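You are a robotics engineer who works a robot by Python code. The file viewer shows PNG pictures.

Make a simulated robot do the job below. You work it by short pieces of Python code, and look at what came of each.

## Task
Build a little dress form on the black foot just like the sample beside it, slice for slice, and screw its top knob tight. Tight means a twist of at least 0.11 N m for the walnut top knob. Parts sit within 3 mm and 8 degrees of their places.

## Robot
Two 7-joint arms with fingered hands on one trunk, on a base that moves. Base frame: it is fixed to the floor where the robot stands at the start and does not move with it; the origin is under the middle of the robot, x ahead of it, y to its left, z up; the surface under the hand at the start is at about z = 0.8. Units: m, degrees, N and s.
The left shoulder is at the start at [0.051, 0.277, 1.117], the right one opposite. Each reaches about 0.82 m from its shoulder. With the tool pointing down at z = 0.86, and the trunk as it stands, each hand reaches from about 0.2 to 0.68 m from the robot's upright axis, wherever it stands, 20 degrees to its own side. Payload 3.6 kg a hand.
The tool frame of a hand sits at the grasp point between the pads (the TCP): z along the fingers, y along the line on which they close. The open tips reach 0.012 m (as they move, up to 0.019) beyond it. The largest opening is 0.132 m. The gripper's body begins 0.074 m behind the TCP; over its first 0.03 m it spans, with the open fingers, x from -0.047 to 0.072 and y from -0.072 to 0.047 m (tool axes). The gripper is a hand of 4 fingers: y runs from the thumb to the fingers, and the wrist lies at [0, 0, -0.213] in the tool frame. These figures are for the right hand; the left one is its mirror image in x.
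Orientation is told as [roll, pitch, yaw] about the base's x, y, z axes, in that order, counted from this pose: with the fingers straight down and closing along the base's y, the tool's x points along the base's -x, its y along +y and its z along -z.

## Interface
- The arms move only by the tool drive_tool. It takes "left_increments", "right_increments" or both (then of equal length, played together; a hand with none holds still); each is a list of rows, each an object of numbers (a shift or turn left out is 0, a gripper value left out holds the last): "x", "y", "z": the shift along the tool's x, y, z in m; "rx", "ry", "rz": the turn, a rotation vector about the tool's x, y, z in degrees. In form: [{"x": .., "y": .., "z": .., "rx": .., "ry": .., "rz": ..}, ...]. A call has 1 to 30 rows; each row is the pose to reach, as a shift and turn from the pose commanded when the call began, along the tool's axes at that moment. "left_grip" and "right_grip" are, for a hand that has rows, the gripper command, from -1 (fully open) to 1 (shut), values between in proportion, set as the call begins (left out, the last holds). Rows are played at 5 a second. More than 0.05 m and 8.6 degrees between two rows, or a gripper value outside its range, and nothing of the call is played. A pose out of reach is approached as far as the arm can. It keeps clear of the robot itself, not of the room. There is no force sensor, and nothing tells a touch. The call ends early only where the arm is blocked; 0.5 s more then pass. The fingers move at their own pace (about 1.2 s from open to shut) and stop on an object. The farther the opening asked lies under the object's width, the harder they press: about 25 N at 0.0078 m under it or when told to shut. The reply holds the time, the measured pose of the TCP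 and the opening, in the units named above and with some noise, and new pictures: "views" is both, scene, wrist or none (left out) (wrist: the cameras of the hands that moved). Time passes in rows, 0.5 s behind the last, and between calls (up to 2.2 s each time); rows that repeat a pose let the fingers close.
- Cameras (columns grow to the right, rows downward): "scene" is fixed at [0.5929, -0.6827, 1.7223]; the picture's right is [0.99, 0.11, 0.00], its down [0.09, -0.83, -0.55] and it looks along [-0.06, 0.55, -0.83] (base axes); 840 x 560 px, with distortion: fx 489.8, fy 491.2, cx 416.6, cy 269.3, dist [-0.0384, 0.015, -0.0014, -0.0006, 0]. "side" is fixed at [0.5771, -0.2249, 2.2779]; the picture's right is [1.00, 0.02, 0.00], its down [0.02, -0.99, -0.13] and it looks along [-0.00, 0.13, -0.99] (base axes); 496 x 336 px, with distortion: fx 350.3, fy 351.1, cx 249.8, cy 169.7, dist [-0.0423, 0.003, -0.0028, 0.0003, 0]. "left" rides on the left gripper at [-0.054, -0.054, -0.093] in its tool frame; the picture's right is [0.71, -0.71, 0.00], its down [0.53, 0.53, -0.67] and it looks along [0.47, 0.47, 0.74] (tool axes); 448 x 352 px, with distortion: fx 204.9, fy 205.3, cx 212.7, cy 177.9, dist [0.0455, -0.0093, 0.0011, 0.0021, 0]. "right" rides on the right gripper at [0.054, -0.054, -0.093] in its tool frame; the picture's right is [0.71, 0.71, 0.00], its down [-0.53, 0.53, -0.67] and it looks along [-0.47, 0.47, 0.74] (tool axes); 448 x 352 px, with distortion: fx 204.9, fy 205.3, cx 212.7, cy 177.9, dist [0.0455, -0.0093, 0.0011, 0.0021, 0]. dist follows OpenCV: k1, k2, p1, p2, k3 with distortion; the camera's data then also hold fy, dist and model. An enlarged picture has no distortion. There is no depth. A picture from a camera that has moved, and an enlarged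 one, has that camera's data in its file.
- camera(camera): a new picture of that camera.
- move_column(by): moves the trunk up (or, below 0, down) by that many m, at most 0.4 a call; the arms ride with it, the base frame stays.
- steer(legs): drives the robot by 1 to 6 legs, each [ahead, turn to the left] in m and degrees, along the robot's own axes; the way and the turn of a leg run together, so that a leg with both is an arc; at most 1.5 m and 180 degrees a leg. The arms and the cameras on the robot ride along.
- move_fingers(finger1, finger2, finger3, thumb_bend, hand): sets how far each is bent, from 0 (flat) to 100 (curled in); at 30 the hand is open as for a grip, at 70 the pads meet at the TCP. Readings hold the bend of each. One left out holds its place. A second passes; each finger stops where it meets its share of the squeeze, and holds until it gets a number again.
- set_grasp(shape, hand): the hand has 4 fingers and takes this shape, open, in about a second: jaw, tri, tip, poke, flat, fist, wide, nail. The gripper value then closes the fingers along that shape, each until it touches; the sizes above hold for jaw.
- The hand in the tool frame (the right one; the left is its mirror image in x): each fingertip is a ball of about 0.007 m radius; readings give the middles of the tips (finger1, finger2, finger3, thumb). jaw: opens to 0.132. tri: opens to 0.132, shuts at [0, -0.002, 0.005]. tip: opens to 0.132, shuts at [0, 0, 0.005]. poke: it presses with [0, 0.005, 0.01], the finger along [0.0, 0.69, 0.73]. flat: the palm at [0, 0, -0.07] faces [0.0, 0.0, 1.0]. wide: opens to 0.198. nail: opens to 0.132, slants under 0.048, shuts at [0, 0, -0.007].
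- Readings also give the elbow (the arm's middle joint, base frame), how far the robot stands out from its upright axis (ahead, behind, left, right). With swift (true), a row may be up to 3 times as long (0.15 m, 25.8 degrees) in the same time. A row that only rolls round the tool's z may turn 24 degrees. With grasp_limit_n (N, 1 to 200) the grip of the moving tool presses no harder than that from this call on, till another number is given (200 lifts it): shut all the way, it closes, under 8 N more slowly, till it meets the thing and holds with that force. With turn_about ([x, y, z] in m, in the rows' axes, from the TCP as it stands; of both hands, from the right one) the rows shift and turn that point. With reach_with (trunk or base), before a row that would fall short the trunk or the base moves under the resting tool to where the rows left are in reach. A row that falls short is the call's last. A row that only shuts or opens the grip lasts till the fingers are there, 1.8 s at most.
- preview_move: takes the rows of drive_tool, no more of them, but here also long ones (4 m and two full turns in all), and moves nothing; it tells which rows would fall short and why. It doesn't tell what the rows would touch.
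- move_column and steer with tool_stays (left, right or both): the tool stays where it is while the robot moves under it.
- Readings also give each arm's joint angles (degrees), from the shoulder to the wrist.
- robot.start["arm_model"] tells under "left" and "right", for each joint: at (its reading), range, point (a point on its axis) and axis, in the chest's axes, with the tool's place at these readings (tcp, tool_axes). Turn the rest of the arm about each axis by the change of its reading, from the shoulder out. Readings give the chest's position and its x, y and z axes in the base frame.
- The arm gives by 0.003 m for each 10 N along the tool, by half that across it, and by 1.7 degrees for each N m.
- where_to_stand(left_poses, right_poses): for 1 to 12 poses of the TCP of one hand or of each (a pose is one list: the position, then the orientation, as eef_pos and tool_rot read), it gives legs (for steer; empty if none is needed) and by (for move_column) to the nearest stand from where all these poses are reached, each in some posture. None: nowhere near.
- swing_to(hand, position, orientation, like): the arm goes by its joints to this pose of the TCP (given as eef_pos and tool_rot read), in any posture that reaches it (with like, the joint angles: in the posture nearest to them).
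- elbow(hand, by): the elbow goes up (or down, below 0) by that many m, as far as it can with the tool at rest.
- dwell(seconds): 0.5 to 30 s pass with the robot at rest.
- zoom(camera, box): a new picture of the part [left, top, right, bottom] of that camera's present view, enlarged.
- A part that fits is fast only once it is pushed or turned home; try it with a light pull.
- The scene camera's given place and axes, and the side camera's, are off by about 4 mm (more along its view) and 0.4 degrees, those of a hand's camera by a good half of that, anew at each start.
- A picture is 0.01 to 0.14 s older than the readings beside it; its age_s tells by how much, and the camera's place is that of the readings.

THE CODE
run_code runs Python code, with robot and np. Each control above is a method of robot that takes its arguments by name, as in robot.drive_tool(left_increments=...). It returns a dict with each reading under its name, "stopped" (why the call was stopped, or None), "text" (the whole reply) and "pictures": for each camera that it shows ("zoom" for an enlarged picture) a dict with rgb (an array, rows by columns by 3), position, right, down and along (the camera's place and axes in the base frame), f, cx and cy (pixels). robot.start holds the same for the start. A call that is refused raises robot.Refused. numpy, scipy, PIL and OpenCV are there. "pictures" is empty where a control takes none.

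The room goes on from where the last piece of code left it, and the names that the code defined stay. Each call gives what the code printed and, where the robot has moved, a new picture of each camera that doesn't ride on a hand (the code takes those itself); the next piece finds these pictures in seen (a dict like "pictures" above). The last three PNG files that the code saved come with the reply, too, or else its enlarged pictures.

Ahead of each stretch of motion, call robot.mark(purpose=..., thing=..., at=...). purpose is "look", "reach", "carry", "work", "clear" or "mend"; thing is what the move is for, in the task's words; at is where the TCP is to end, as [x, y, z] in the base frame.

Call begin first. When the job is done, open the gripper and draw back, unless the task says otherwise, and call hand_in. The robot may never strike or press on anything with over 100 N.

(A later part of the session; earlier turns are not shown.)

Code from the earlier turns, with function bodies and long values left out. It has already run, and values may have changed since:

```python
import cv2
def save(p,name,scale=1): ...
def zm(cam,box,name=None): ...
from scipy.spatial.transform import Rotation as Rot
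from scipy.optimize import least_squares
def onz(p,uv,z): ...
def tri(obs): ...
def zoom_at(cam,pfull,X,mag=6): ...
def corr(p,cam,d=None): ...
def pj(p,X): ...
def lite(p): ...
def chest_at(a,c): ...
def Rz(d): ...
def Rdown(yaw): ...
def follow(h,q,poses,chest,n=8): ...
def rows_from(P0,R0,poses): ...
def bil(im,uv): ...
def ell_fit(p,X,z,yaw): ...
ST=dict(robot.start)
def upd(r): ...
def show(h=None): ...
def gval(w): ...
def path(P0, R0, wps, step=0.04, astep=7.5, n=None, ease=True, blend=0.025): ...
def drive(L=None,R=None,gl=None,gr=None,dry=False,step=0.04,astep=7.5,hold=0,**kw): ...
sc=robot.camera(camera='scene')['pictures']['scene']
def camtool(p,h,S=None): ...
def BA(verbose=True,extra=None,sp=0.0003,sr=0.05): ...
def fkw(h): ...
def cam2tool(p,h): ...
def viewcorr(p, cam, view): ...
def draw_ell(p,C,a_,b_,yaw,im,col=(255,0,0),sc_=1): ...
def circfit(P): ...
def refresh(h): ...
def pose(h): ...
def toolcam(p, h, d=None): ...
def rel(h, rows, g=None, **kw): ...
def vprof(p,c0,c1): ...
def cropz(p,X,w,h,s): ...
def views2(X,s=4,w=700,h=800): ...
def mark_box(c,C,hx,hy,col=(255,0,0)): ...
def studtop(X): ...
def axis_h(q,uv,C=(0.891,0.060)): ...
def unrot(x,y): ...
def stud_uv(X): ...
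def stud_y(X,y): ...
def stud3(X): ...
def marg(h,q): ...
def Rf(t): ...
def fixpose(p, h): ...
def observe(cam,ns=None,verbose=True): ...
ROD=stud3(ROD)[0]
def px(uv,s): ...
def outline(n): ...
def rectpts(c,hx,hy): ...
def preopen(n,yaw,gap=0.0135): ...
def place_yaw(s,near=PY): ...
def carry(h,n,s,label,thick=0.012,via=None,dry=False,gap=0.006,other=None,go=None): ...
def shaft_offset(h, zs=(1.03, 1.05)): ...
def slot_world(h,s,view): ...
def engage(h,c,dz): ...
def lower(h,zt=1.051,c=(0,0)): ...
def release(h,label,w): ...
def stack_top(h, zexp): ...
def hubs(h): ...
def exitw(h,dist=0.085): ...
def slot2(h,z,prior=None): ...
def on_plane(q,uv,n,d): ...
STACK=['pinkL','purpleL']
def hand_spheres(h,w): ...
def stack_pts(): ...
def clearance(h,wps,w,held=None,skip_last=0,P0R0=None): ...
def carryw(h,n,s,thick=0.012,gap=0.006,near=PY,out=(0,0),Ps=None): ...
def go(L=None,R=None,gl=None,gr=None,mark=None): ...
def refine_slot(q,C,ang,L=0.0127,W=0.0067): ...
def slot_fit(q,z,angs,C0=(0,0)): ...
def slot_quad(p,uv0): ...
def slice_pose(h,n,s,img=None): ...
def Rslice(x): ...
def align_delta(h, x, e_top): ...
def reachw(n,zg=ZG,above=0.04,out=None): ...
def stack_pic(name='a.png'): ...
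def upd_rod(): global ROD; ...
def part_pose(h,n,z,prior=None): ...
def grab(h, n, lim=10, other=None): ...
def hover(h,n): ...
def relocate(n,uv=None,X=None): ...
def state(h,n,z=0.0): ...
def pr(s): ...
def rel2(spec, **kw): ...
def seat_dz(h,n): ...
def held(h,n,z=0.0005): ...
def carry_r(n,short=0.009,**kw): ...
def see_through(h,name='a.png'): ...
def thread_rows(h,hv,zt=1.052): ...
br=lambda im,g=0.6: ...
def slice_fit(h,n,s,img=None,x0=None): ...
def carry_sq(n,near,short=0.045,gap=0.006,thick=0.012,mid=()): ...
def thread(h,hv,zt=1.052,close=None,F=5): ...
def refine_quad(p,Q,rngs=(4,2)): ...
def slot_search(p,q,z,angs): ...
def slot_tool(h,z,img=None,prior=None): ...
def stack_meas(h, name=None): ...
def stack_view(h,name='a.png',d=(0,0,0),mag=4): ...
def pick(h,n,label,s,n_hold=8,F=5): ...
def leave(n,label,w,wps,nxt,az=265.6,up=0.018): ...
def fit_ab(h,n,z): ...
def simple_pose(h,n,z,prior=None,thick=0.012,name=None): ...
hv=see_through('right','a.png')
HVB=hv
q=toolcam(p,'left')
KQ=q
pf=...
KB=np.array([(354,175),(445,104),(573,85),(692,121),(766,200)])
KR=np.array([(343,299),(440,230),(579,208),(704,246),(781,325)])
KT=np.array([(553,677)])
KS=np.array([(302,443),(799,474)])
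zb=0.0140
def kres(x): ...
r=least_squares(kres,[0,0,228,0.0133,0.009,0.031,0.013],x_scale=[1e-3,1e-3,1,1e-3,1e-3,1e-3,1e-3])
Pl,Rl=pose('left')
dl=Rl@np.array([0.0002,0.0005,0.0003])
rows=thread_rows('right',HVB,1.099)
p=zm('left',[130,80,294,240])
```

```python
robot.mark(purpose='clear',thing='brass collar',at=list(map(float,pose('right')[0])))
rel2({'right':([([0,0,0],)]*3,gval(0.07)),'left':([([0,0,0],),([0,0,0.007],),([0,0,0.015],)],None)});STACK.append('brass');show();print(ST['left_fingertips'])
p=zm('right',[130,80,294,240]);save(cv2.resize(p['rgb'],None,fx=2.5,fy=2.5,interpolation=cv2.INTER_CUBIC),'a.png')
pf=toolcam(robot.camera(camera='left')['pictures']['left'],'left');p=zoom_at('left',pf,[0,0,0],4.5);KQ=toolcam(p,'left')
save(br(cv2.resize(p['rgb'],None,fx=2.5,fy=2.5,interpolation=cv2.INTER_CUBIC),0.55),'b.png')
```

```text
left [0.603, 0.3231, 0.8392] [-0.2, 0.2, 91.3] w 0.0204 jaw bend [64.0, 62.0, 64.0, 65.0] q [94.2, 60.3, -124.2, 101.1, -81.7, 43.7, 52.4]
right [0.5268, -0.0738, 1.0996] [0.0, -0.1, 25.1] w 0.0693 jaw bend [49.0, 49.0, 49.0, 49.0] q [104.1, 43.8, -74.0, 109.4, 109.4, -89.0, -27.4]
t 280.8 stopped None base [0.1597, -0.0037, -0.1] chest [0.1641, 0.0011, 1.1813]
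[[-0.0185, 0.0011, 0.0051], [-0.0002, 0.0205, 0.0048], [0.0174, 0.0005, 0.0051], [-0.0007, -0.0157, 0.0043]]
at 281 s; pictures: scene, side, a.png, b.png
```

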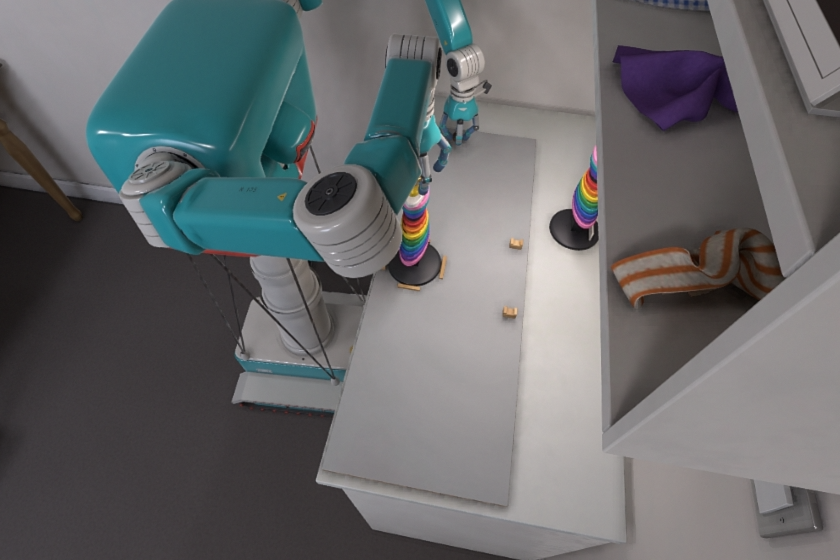

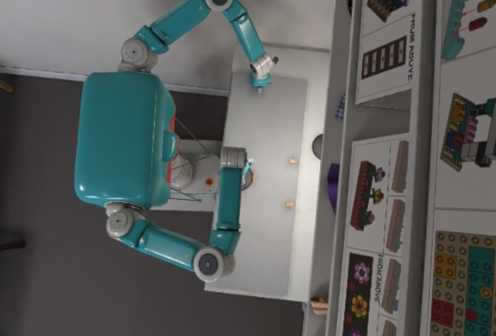

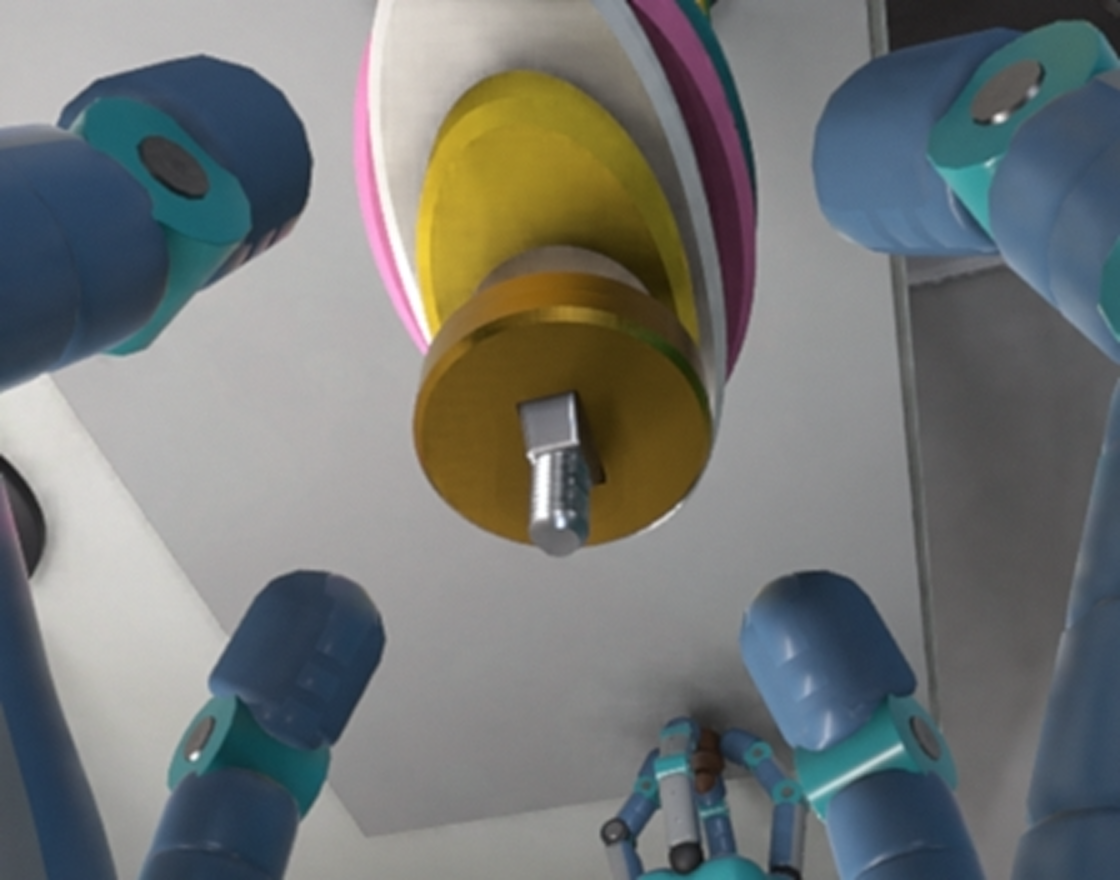

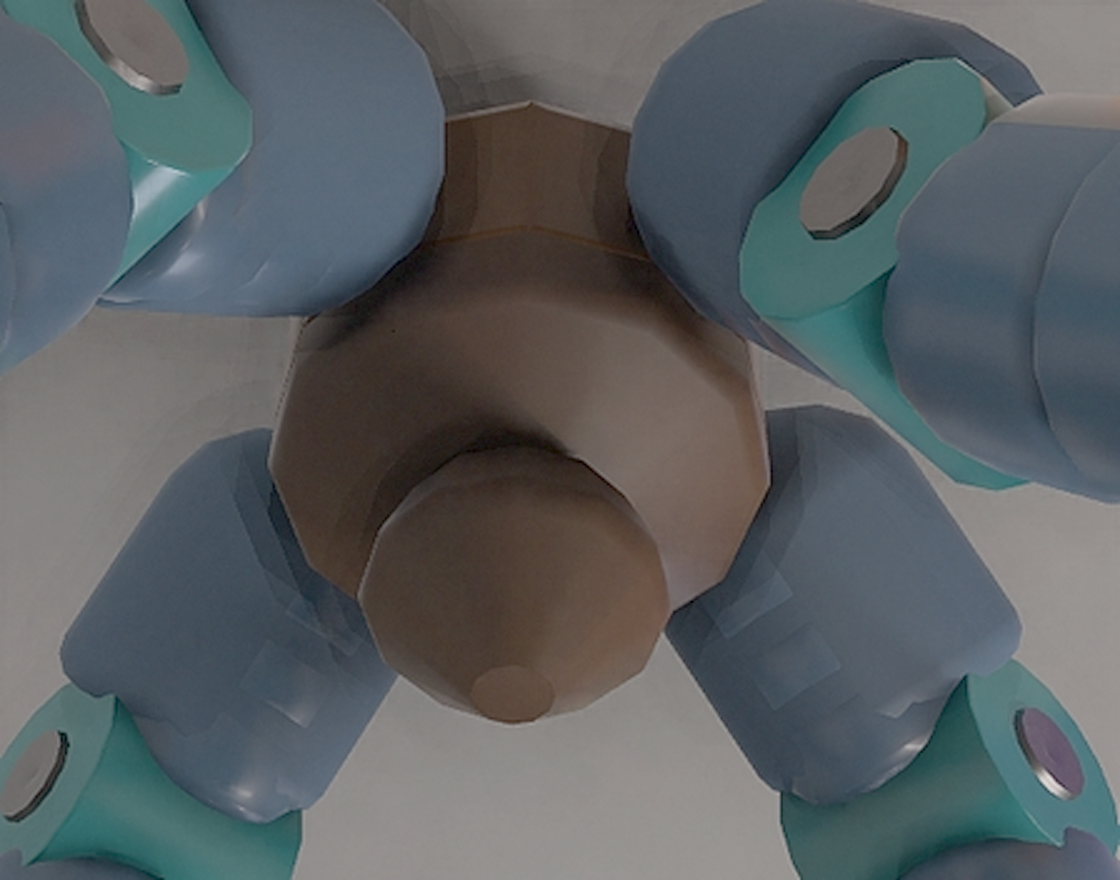

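```python
def knob_fit(q,Bv,Rv,Tc,Sd,k=2.5):
    def res(x):
        cx,cy,zb,a0,tx,ty=x;Rm=Rot.from_rotvec([tx,ty,0]).as_matrix();T=lambda V:np.array(V)@Rm.T+[cx,cy,zb];v=lambda a,h:[0.013*np.cos(np.radians(a)),0.013*np.sin(np.radians(a)),-h]
        o=[pj(q,T([v(a0,0),v(a0,0.0114),[0,0,-0.0307]]))*k-np.array([Bv,Rv,Tc]),(pj(q,T([v(a0-90,0.0151),v(a0+90,0.0151)]))*k-np.array(Sd))*[1,0.4]]
        return np.r_[np.vstack(o).ravel(),(zb-0.0137)*3000,tx*60,ty*60]
    r=least_squares(res,[0,0,0.0137,226,0,0],x_scale=[1e-3,1e-3,1e-3,1,.01,.01]);x=r.x
    print('base centre mm',(x[:3]*1000).round(2),'vertex',x[3].round(1),'tilt',np.degrees(x[4:]).round(1),'res',np.abs(r.fun).max().round(1));return x
KX=knob_fit(KQ,(532,101),(528,226),(512,694),[(269,463),(770,485)])
Pl,Rl=pose('left');Rp=Rdown(141);C=KX[:3].copy();zb=C[2];C[2]=0;Ph=ROD-Rp@C+[0,0,zb+0.006];d=(Pl-Ph)*[1,1,0];d/=np.linalg.norm(d)
Lw=[(Ph+d*0.105+[0,0,0.004],Rdown(132)),(Ph+d*0.025+[0,0,0.014],Rp),(Ph,Rp,0.018)]
P,R=pose('right');dc=Rz(250)[:,0]
Rw=[(P+[0,0,0.016]+0.006*dc,R,0.02),(P+0.07*dc+[0,0,0.028],R,0.032),(np.array([0.60,-0.40,0.98]),Rdown(10))]
print(Ph,clearance('right',Rw,0.07),clearance('left',Lw,0.024,skip_last=2));drive(Lw,Rw,dry=True)
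pl=path(Pl,Rl,Lw,n=16);pr_=path(P,R,Rw,n=16);print([round(float(np.linalg.norm((a[0]-b[0])[:2])),3) for a,b in zip(pl,pr_)])
print([(j['range'],j['at']) for j in robot.start['arm_model']['left']['joints']] if 'joints' in robot.start['arm_model']['left'] else robot.start['arm_model']['left'])
```

```text
base centre mm [-0.12  2.33 14.02] vertex 227.3 tilt [0.7 0.4] res 1.0
[ 0.5291 -0.0725  1.1286] min clearance 12.5 mm at [ 0.518 -0.097  1.119] min clearance 12.5 mm at [ 0.53  -0.065  1.133]
16 rows: ['every row is in reach']
[0.391, 0.376, 0.372, 0.368, 0.363, 0.358, 0.354, 0.35, 0.346, 0.343, 0.341, 0.335, 0.324, 0.319, 0.33, 0.335]
{'at': [90.67, 52.05, -48.9, 110.76, -72.56, 110.62, -7.51], 'range': [[-66.0, 170.0], [-23.0, 147.0], [-147.0, 147.0], [2.0, 144.0], [-164.0, 164.0], [-115.0, 115.0], [-172.0, 172.0]], 'point': [[0.0188, 0.2146, 0.0015], [0.0389, 0.2766, 0.0209], [0.1157, 0.3275, 0.0377], [0.3071, 0.4232, 0.0899], [0.3435, 0.3443, 0.1324], [0.3639, 0.1626, 0.2025], [0.3667, 0.1626, 0.1475]], 'axis': [[0.0003, -0.9553, -0.2955], [-0.0127, -0.2955, 0.9553], [-0.8203, -0.5433, -0.1789], [0.3855, -0.2939, -0.8747], [-0.1044, 0.9279, -0.3578], [0.9902, 0.1306, 0.0498], [-0.0503, 0.0, 0.9987]], 'slides': [False, False, False, False, False, False, False], 'tcp': [0.3746, 0.1626, -0.0102], 'tool_axes': [[-0.9987, 0.0, -0.0503], [0.0, 1.0, 0.0], [0.0503, 0.0, -0.9987]]}
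at 281 s; pictures: scene, side
```

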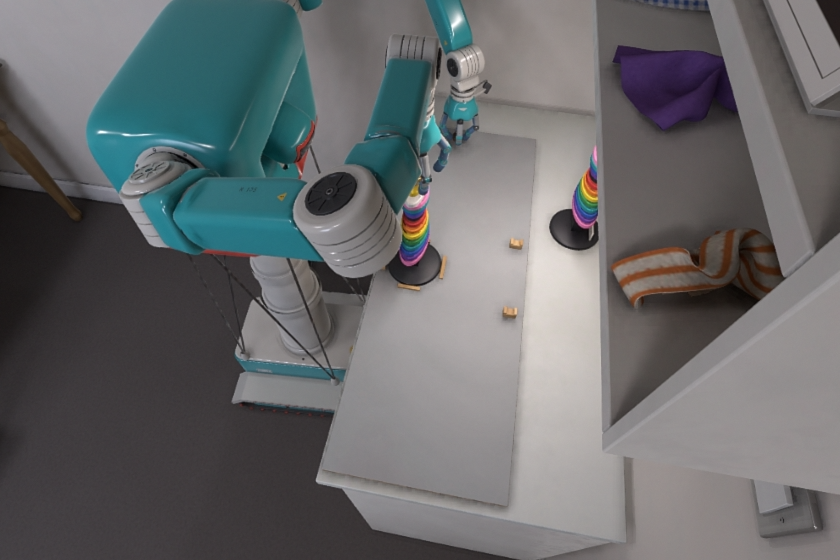

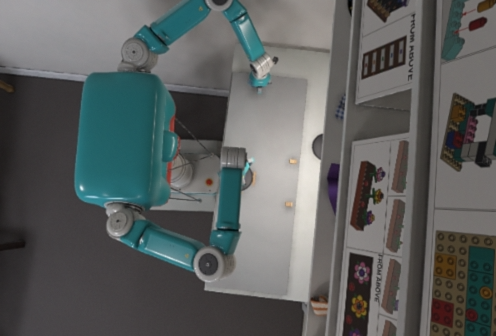

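```python
go(L=Lw,R=Rw,mark=('carry','walnut top knob',Ph));print(ST['left_fingertips'])
def knob_pics(z=None):
    global KQ,KS_
    pf=toolcam(robot.camera(camera='left')['pictures']['left'],'left');p=zoom_at('left',pf,[0,0,0.012],3.5);KQ=toolcam(p,'left')
    save(br(cv2.resize(p['rgb'],None,fx=2.5,fy=2.5,interpolation=cv2.INTER_CUBIC),0.6),'b.png')
    KS_=corr(zoom_at('scene',corr(sc,'scene'),np.r_[ROD[:2],1.107],12),'scene')
    save(br(cv2.resize(KS_['rgb'],None,fx=1.5,fy=1.5,interpolation=cv2.INTER_CUBIC),0.7),'a.png')
knob_pics()
```

```text
left [0.5288, -0.0727, 1.1269] [0.1, -0.1, 140.9] w 0.0193 jaw bend [64.0, 62.0, 64.0, 65.0] q [133.4, 18.9, -101.0, 80.8, -42.0, 72.9, 125.0]
right [0.6022, -0.3989, 0.9791] [0.2, -0.2, 10.1] w 0.0694 jaw bend [49.0, 49.0, 49.0, 49.0] q [78.0, 82.7, -80.6, 103.8, 98.0, -78.1, -63.5]
t 284.5 stopped None base [0.1597, -0.0037, -0.1] chest [0.1638, 0.0012, 1.1817]
[[-0.0171, -0.0005, 0.0051], [0.0001, 0.0194, 0.0046], [0.0174, 0.0005, 0.0051], [-0.0007, -0.0157, 0.0043]]
at 285 s; pictures: scene, side, b.png, a.png
```

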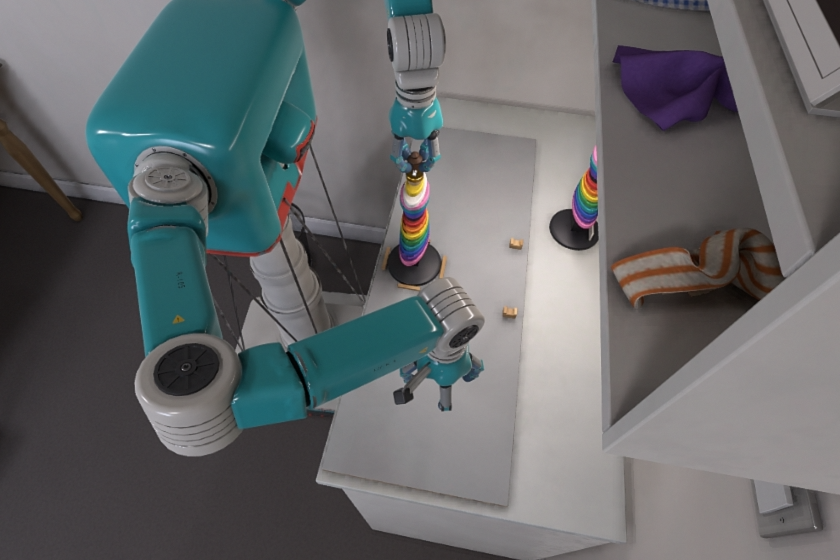

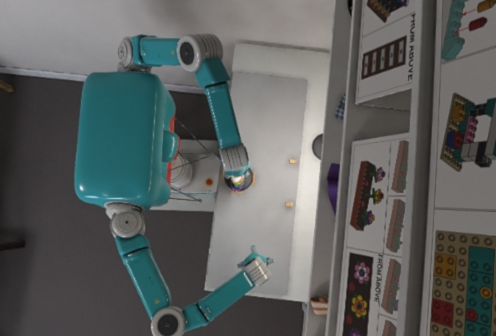

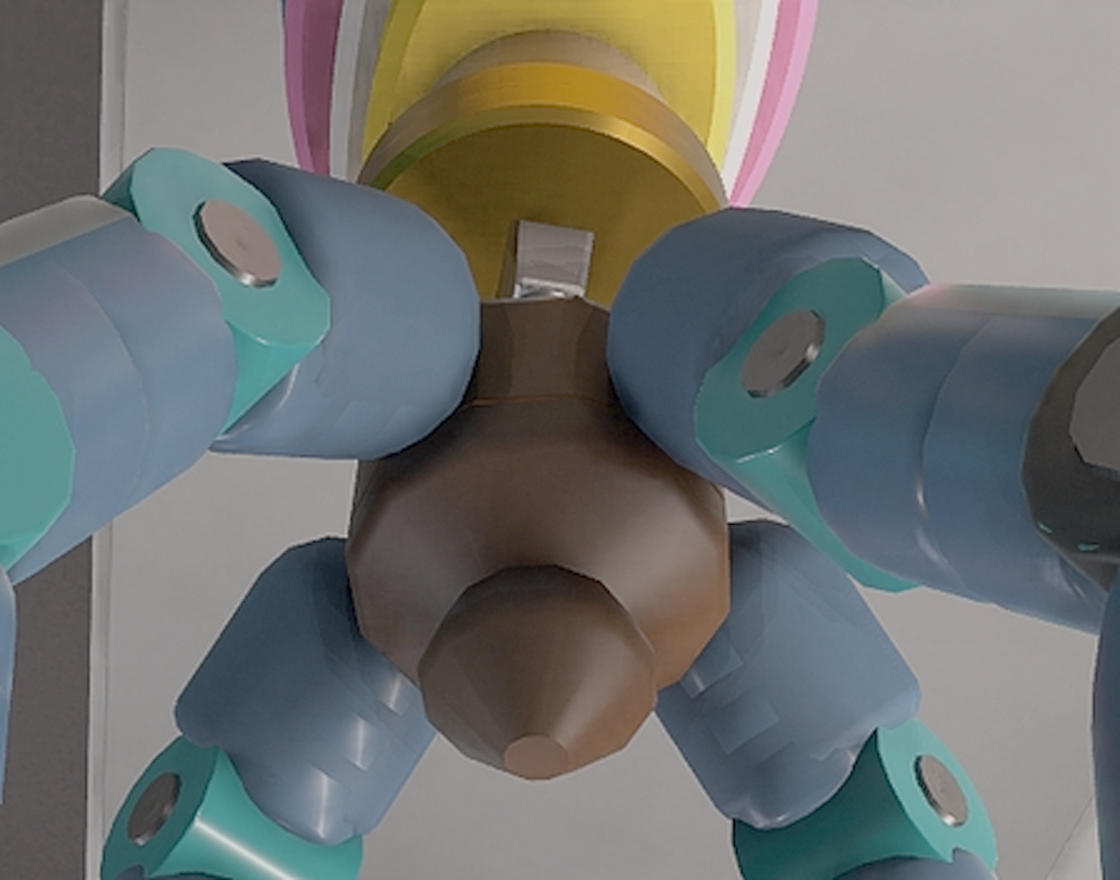

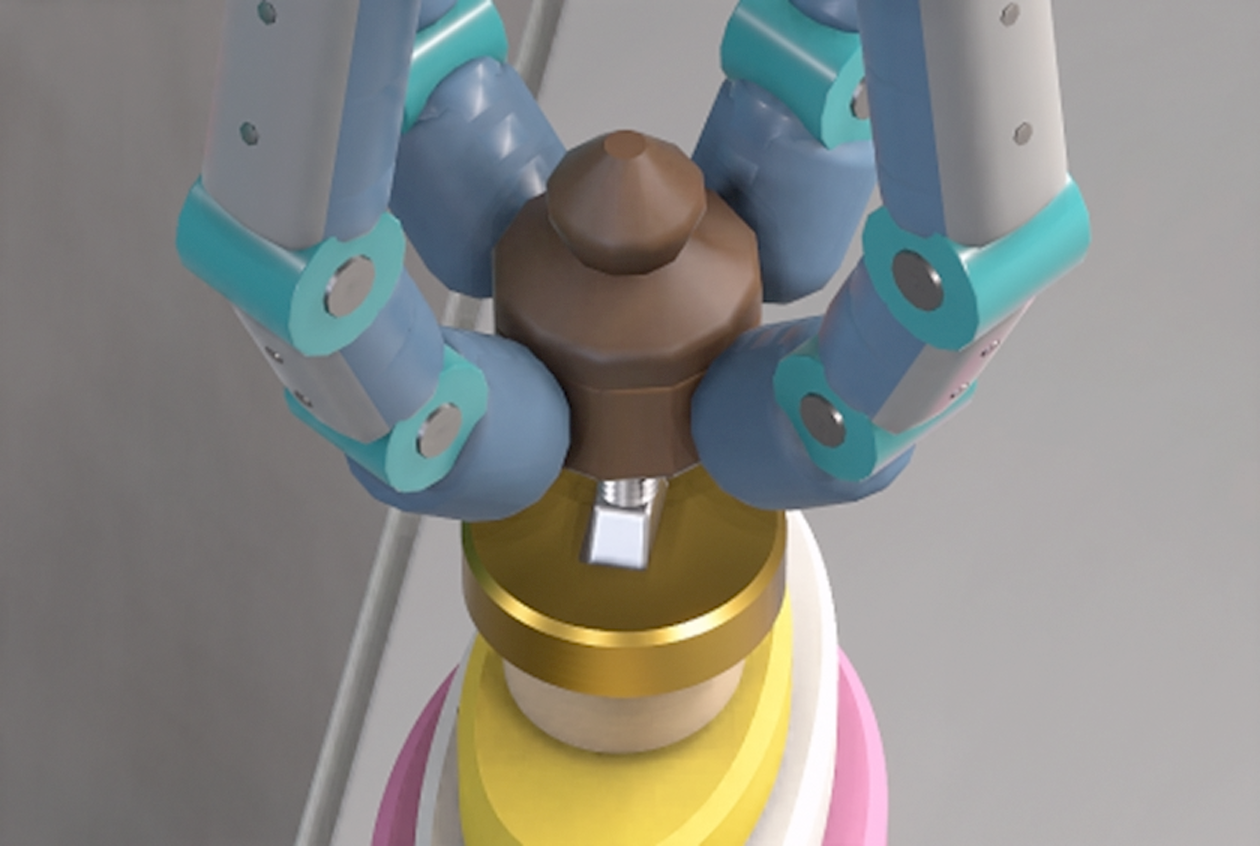

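```python
P,R=pose('left');KW=dict(KQ);KW['position']=P+R@KQ['position']
for k in('right','down','along'):KW[k]=R@KQ[k]
def circ(c,r,n=72):t=np.linspace(0,2*np.pi,n,endpoint=False);return np.c_[c[0]+r*np.cos(t),c[1]+r*np.sin(t),np.full(n,c[2])]
def dcurve(cam,k,C,pts):
    U=pj(cam,C)*k+(k-1)/2;return np.array([np.linalg.norm(U-p_,axis=1).min() for p_ in pts])
# collar: inner edge of the chamfer (top face)
sc_pts=[(624,631),(560,620),(700,616),(510,591),(748,587)];lf_pts=[(545,125),(470,138),(620,140),(420,168),(680,182)]
for zt_ in (1.0935,1.0948,1.096):
    a=least_squares(lambda x:dcurve(KS_,1.5,circ([x[0],x[1],zt_],0.0148,2000),sc_pts),ROD[:2],x_scale=1e-3,diff_step=1e-4).x
    b=least_squares(lambda x:dcurve(KW,2.5,circ([x[0],x[1],zt_],0.0148,2000),lf_pts),ROD[:2],x_scale=1e-3,diff_step=1e-4).x
    print('collar z',zt_,'scene',a,'left',b)
print('tip',tri([(KS_,np.array([[624,145]])/1.5),(KW,np.array([[536,756]])/2.5)]))
print('tip by left at known height',onz(KW,np.array([[536,756]])/2.5,P[2]-0.014+0.0307),'scene',onz(KS_,np.array([[624,145]])/1.5,P[2]-0.014+0.0307))
print('base near edge left',onz(KW,np.array([[540,298]])/2.5,P[2]-0.014),'scene',onz(KS_,np.array([[628,479]])/1.5,P[2]-0.014))
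print('taper top near edge: scene',onz(KS_,np.array([[621,510]])/1.5,1.0985),'left',onz(KW,np.array([[551,280]])/2.5,1.0985),'stud scene',onz(KS_,np.array([[629,490]])/1.5,1.0985))
print(P,ROD)
```

```text
collar z 1.0935 scene [ 0.5274 -0.0745] left [ 0.5284 -0.0752]
collar z 1.0948 scene [ 0.5275 -0.0758] left [ 0.5283 -0.0746]
collar z 1.096 scene [ 0.5276 -0.0769] left [ 0.5282 -0.074 ]
tip (array([ 0.5279, -0.0758,  1.1435]), array([0.0005, 0.0005]))
tip by left at known height [[ 0.5285 -0.0764  1.1429]] scene [[ 0.5274 -0.0752  1.1429]]
base near edge left [[ 0.5273 -0.0637  1.1122]] scene [[ 0.5289 -0.0875  1.1122]]
taper top near edge: scene [[ 0.5272 -0.0783  1.0985]] left [[ 0.5286 -0.0706  1.0985]] stud scene [[ 0.5277 -0.0755  1.0985]]
[ 0.5295 -0.0738  1.1262] [ 0.5275 -0.0743  1.1086]
at 285 s; pictures: none, as the robot has not moved
```

```python
c=np.array([0.0,0.0008,0]);robot.mark(purpose='carry',thing='walnut top knob',at=list(map(float,P+c-[0,0,0.007])))
rel2({'left':([(c+[0,0,-0.001],),(c+[0,0,-0.004],),(c+[0,0,-0.007],)],None)});show('left');print(ST['left_fingertips'],pose('left')[0])
knob_pics()
```

```text
left [0.5275, -0.0726, 1.1211] [0.1, -0.1, 140.9] w 0.0198 jaw bend [64.0, 63.0, 64.0, 65.0] q [133.1, 18.9, -101.3, 81.6, -42.4, 72.0, 125.4]
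t 285.6 stopped None base [0.1597, -0.0037, -0.1] chest [0.164, 0.0011, 1.1817]
[[-0.0171, -0.0005, 0.0051], [0.0001, 0.0194, 0.0046], [0.0174, 0.0005, 0.0051], [-0.0007, -0.0157, 0.0043]] [ 0.5282 -0.0732  1.1204]
at 286 s; pictures: scene, side, b.png, a.png
```

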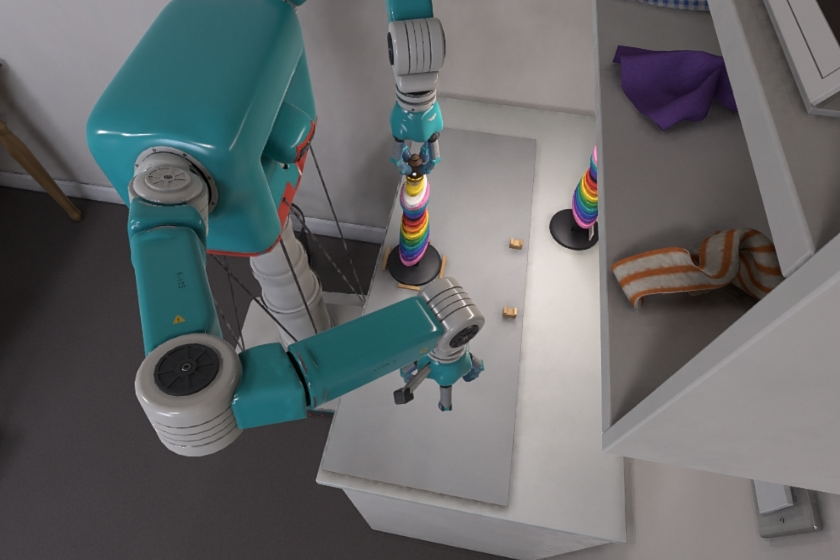

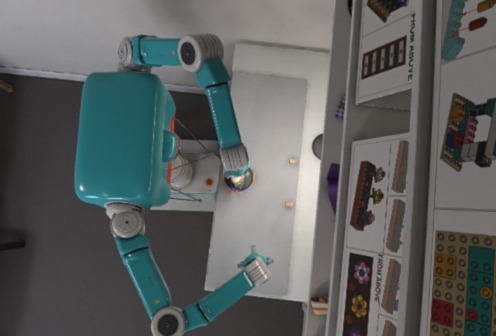

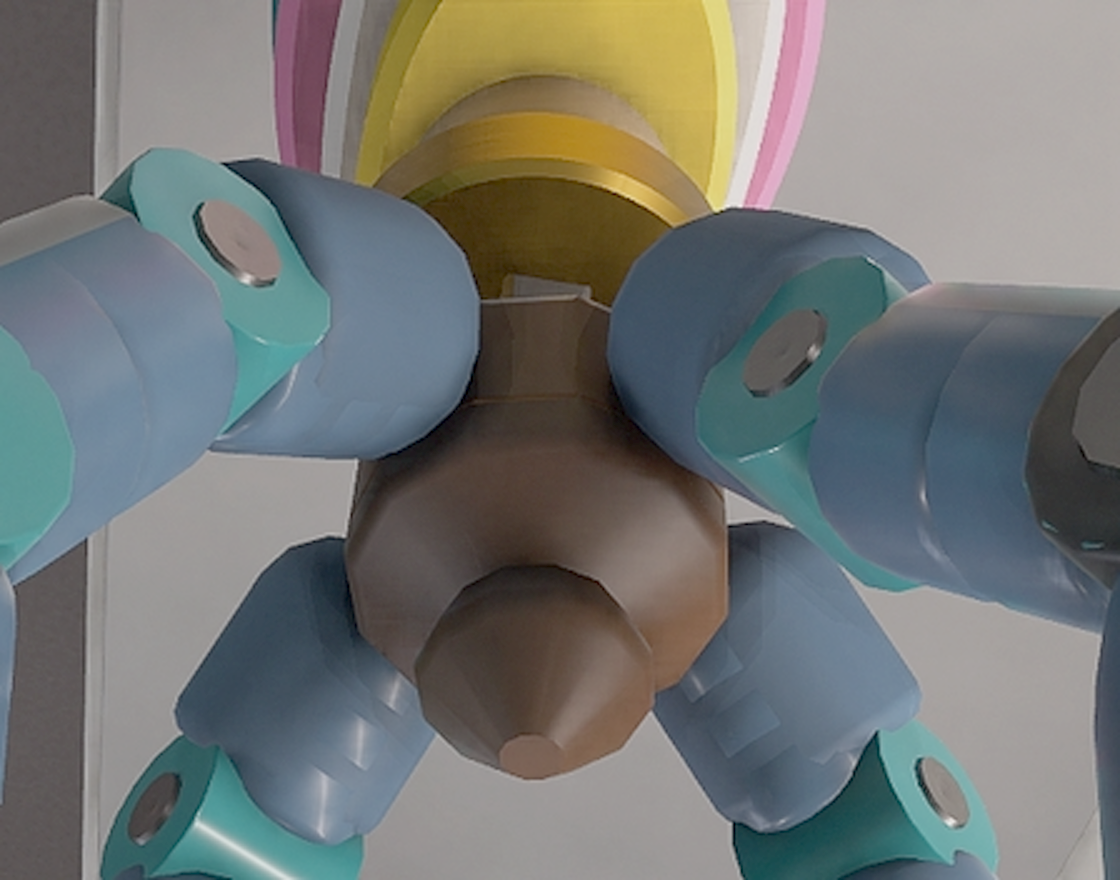

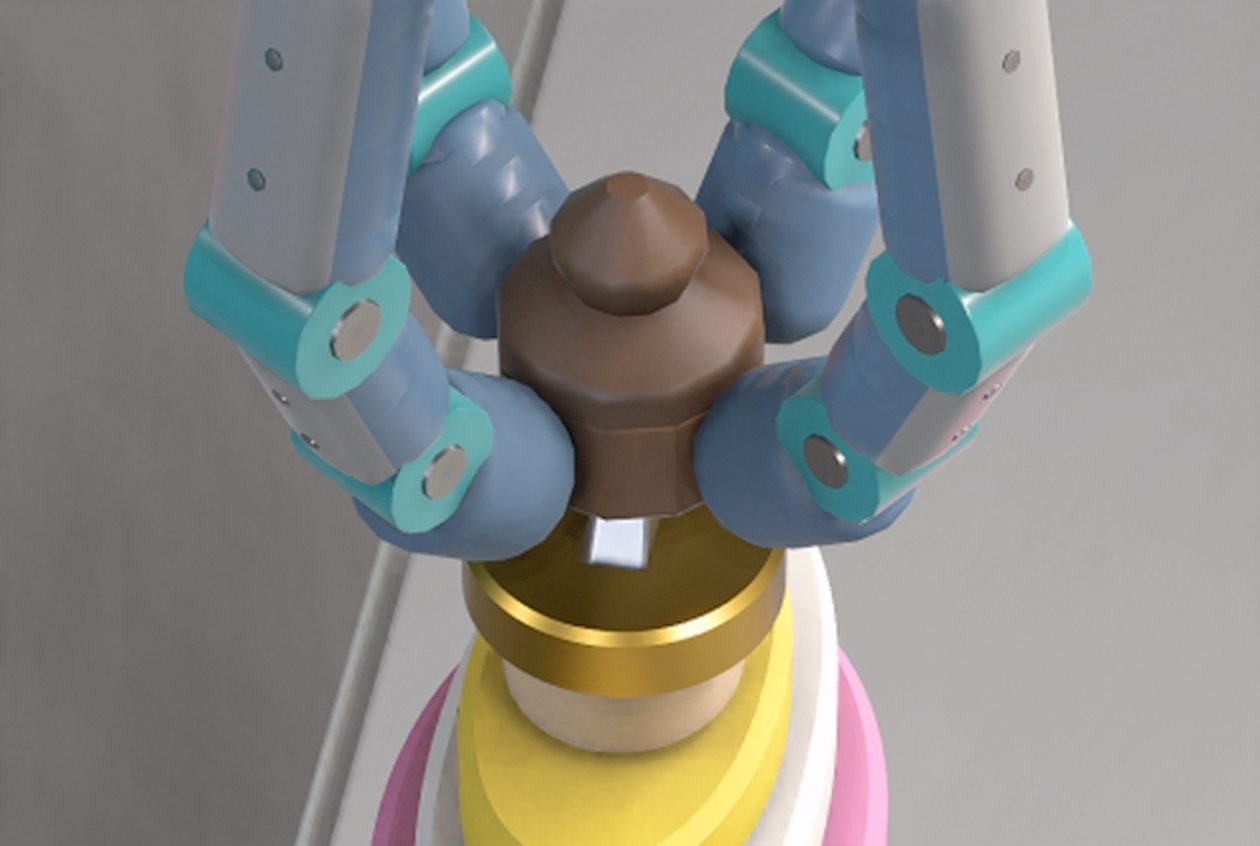

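```python
def tip_px(cam,k,guess):
    # centre of the knob's flat top, by a small template search
    return guess
P=pose('left')[0];robot.mark(purpose='carry',thing='walnut top knob',at=list(map(float,P-[0,0,0.004])))
rel2({'left':([([-0.0002,0,-0.002],),([-0.0002,0,-0.004],)],None)});show('left');print(ST['left_fingertips'],pose('left')[0])
knob_pics()
```

```text
left [0.5281, -0.0738, 1.1168] [0.1, -0.1, 140.9] w 0.0197 jaw bend [64.0, 63.0, 64.0, 65.0] q [132.8, 18.7, -101.5, 81.9, -42.6, 71.5, 125.5]
t 286.5 stopped None base [0.1597, -0.0037, -0.1] chest [0.164, 0.0011, 1.1817]
[[-0.0171, -0.0005, 0.0051], [0.0001, 0.0194, 0.0046], [0.0174, 0.0005, 0.0051], [-0.0007, -0.0157, 0.0043]] [ 0.5285 -0.0733  1.1163]
at 287 s; pictures: scene, side, b.png, a.png
```

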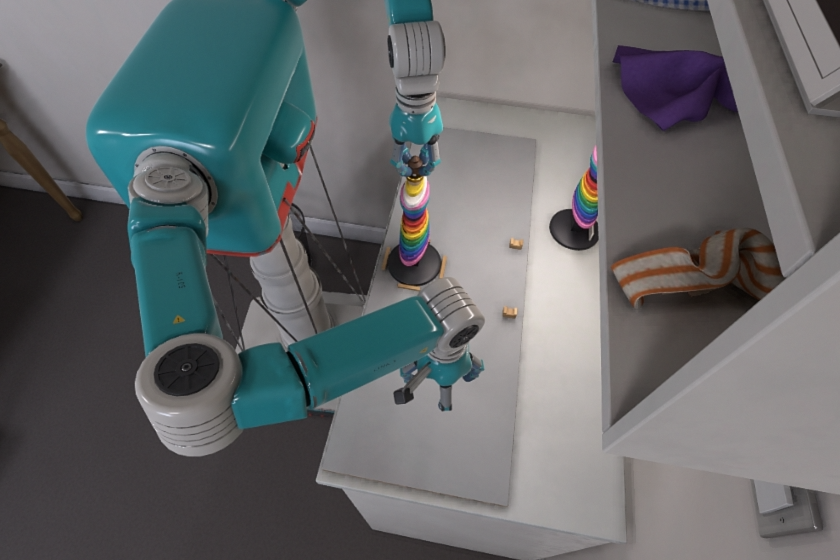

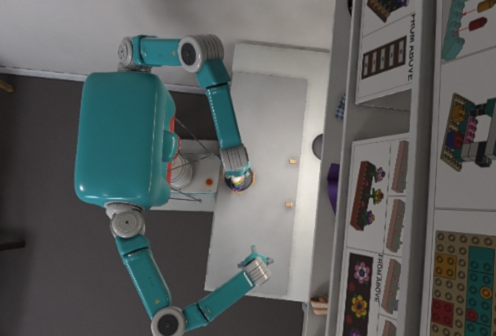

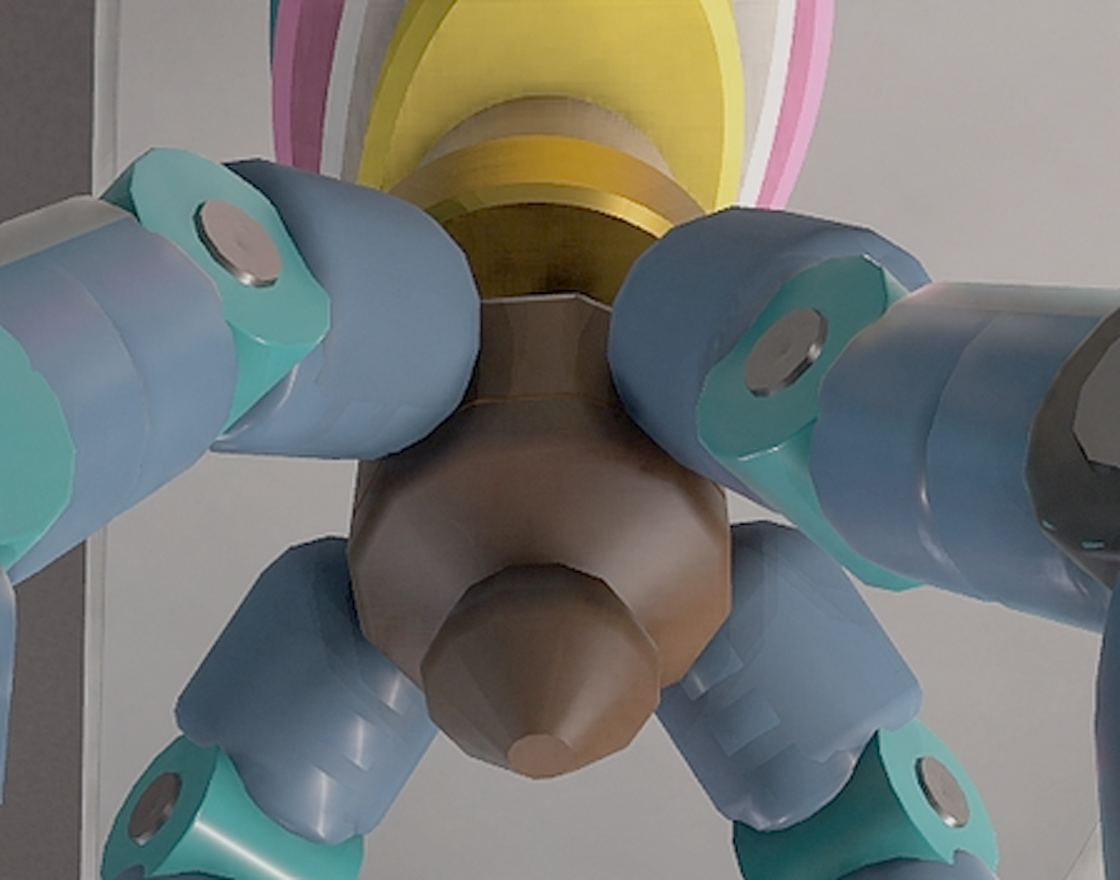

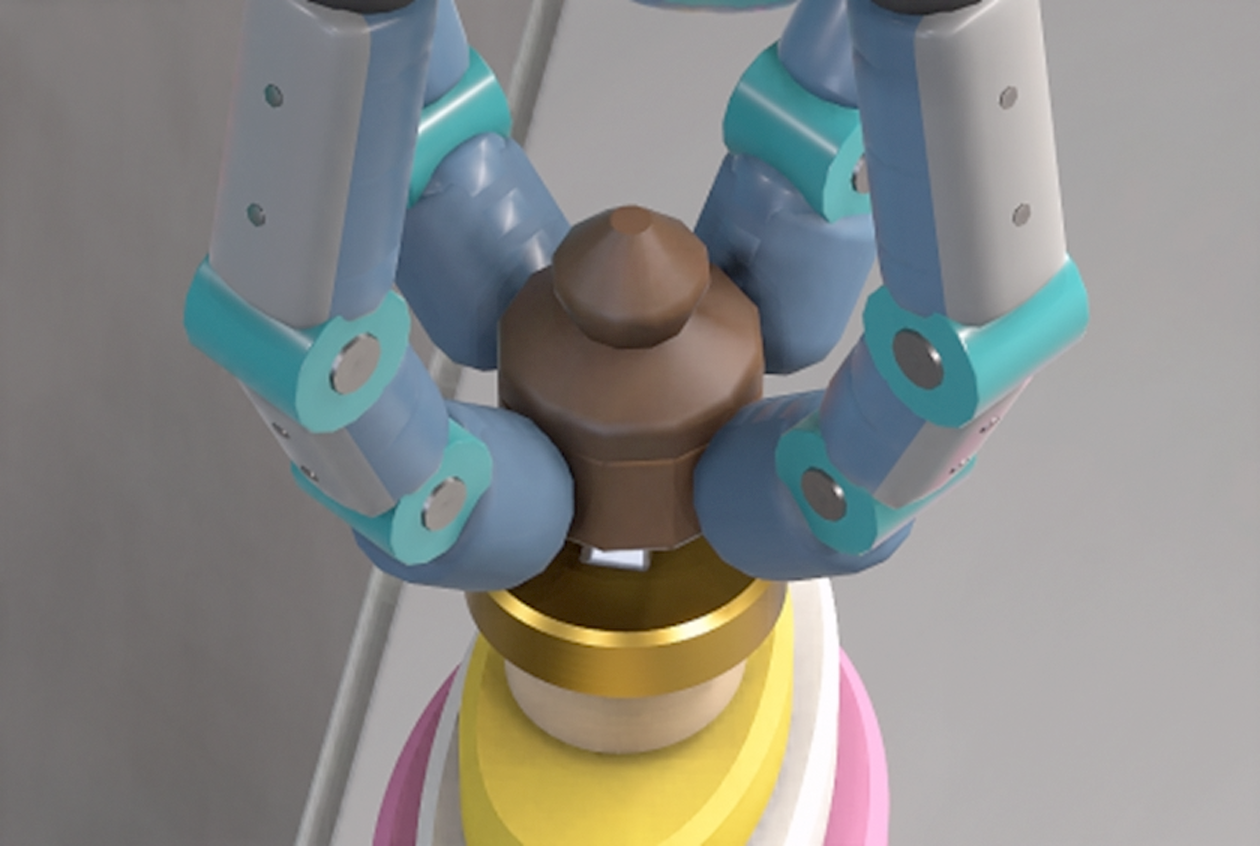

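```python
P=pose('left')[0];robot.mark(purpose='carry',thing='walnut top knob',at=list(map(float,P-[0,0,0.004])))
rel2({'left':([([-0.0002,0.0002,-0.002],),([-0.0002,0.0002,-0.004],)],None)});show('left');print(ST['left_fingertips'],pose('left')[0])
knob_pics()
```

```text
left [0.5284, -0.073, 1.1153] [0.1, 0.0, 141.0] w 0.0203 jaw bend [64.0, 63.0, 64.0, 65.0] q [132.8, 18.7, -101.6, 82.3, -42.8, 71.0, 125.8]
t 287.4 stopped None base [0.1597, -0.0037, -0.1] chest [0.1637, 0.0011, 1.1818]
[[-0.0171, -0.0005, 0.0051], [0.0001, 0.0194, 0.0046], [0.0174, 0.0005, 0.0051], [-0.0007, -0.0157, 0.0043]] [ 0.5279 -0.0732  1.1147]
at 287 s; pictures: scene, side, b.png, a.png
```

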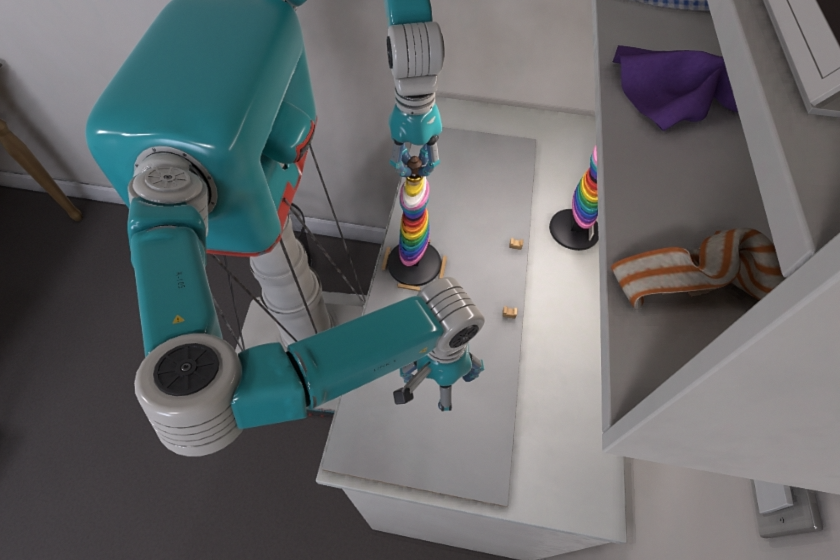

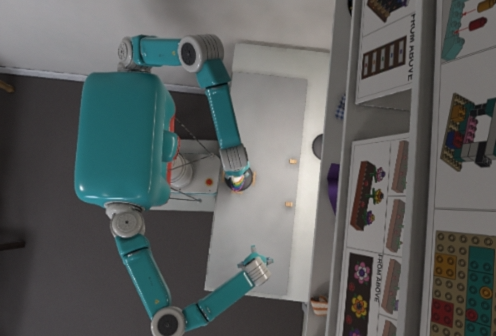

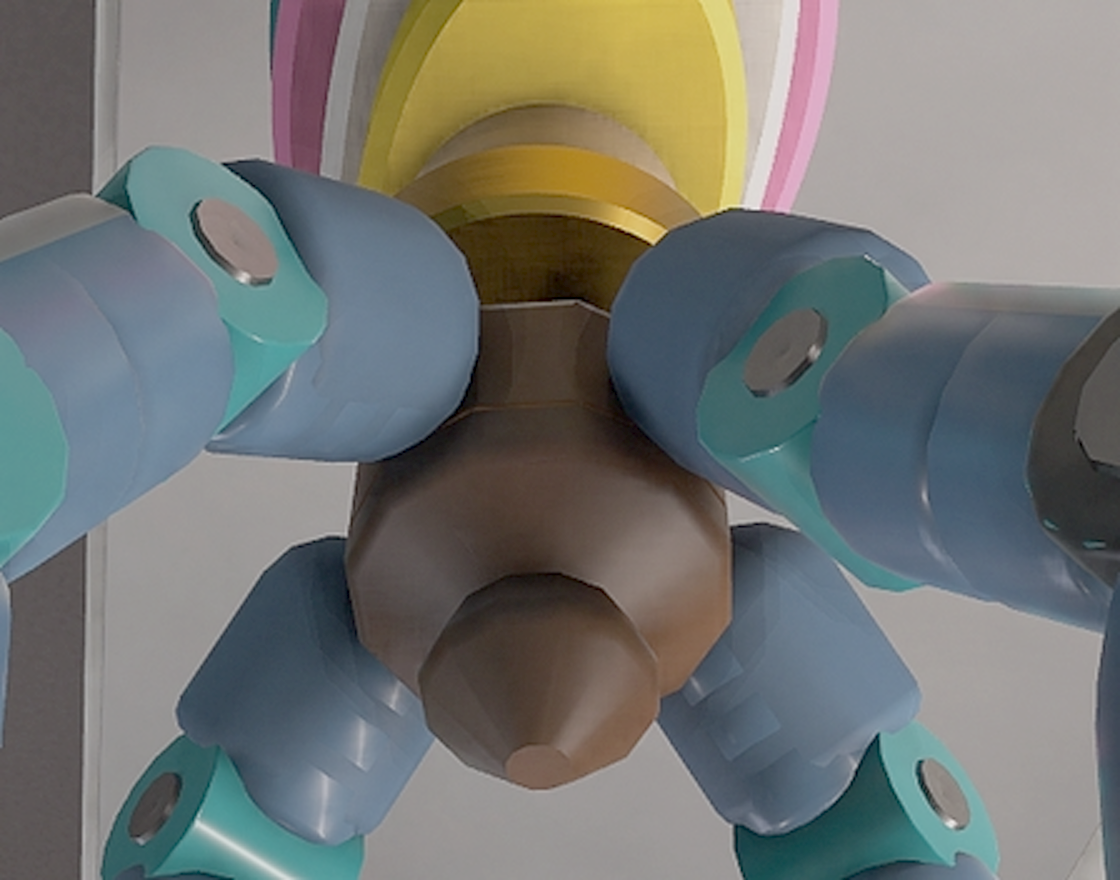

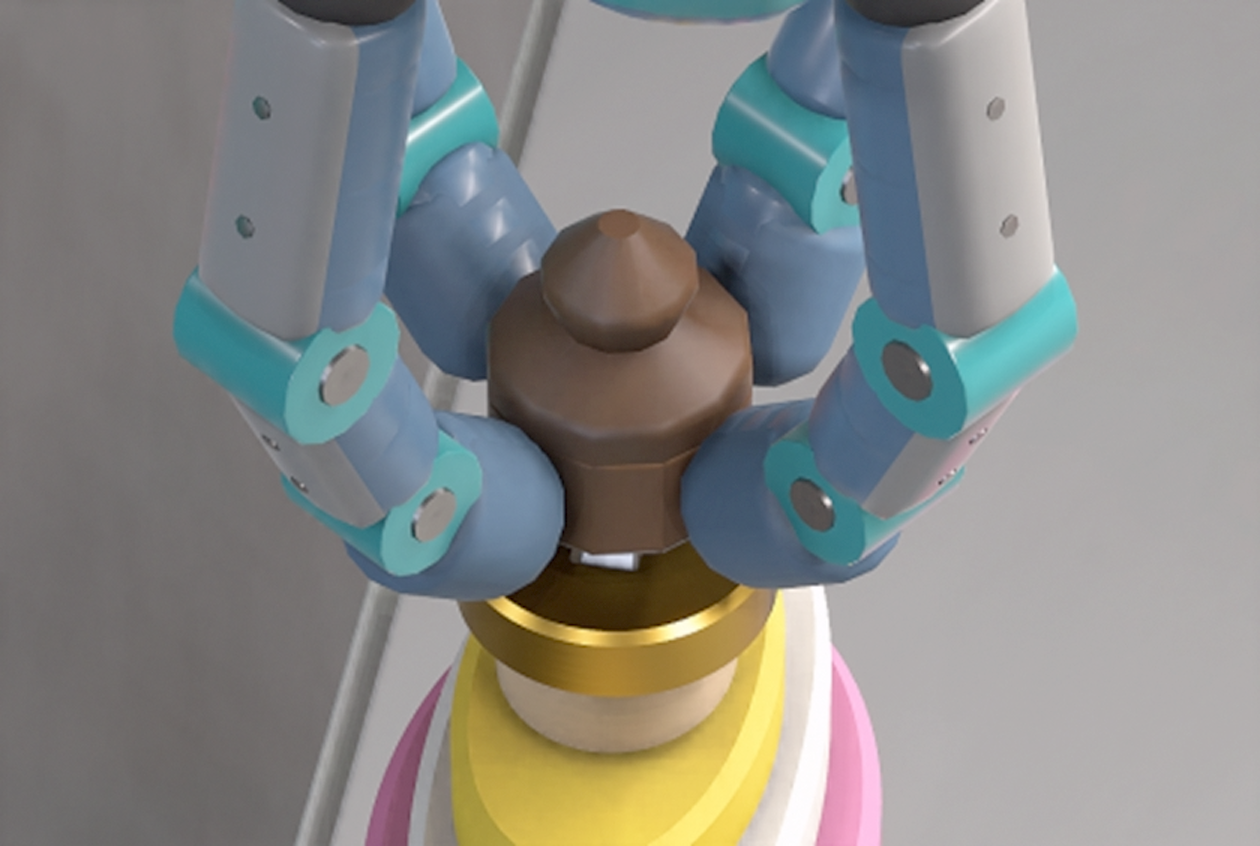

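```python
Ck=onz(KQ,np.array([[537,765]])/2.5,-0.0174)[0];print('tip in tool',Ck*1000,'base edge',onz(KQ,np.array([[540,303]])/2.5,0.0133)[0]*1000)
P,R=pose('left');print(P+R@Ck)
for st,n in((24,12),(20,14),(8.5,30)):
    try:
        t=robot.preview_move(left_increments=[dict(rz=st*(i+1)) for i in range(n)],turn_about=[float(Ck[0]),float(Ck[1]),0.0])['text'];print(st,n,t[:400])
    except Exception as e: print(st,'refused',e)
```

```text
tip in tool [  0.8609   2.7017 -17.4   ] base edge [-8.1378 -6.4999 13.3   ]
[ 0.5269 -0.0758  1.1321]
24 12 every row is in reach
left fingertips at the last pose, as now bent (base frame): [[0.51, -0.082, 1.108], [0.535, -0.089, 1.108], [0.539, -0.063, 1.108], [0.516, -0.06, 1.108]]
20 14 every row is in reach
left fingertips at the last pose, as now bent (base frame): [[0.511, -0.084, 1.108], [0.537, -0.087, 1.108], [0.537, -0.062, 1.108], [0.514, -0.062, 1.108]]
8.5 30 every row is in reach
left fingertips at the last pose, as now bent (base frame): [[0.517, -0.09, 1.107], [0.541, -0.082, 1.108], [0.531, -0.059, 1.108], [0.51, -0.068, 1.108]]
at 287 s; pictures: scene, side
```

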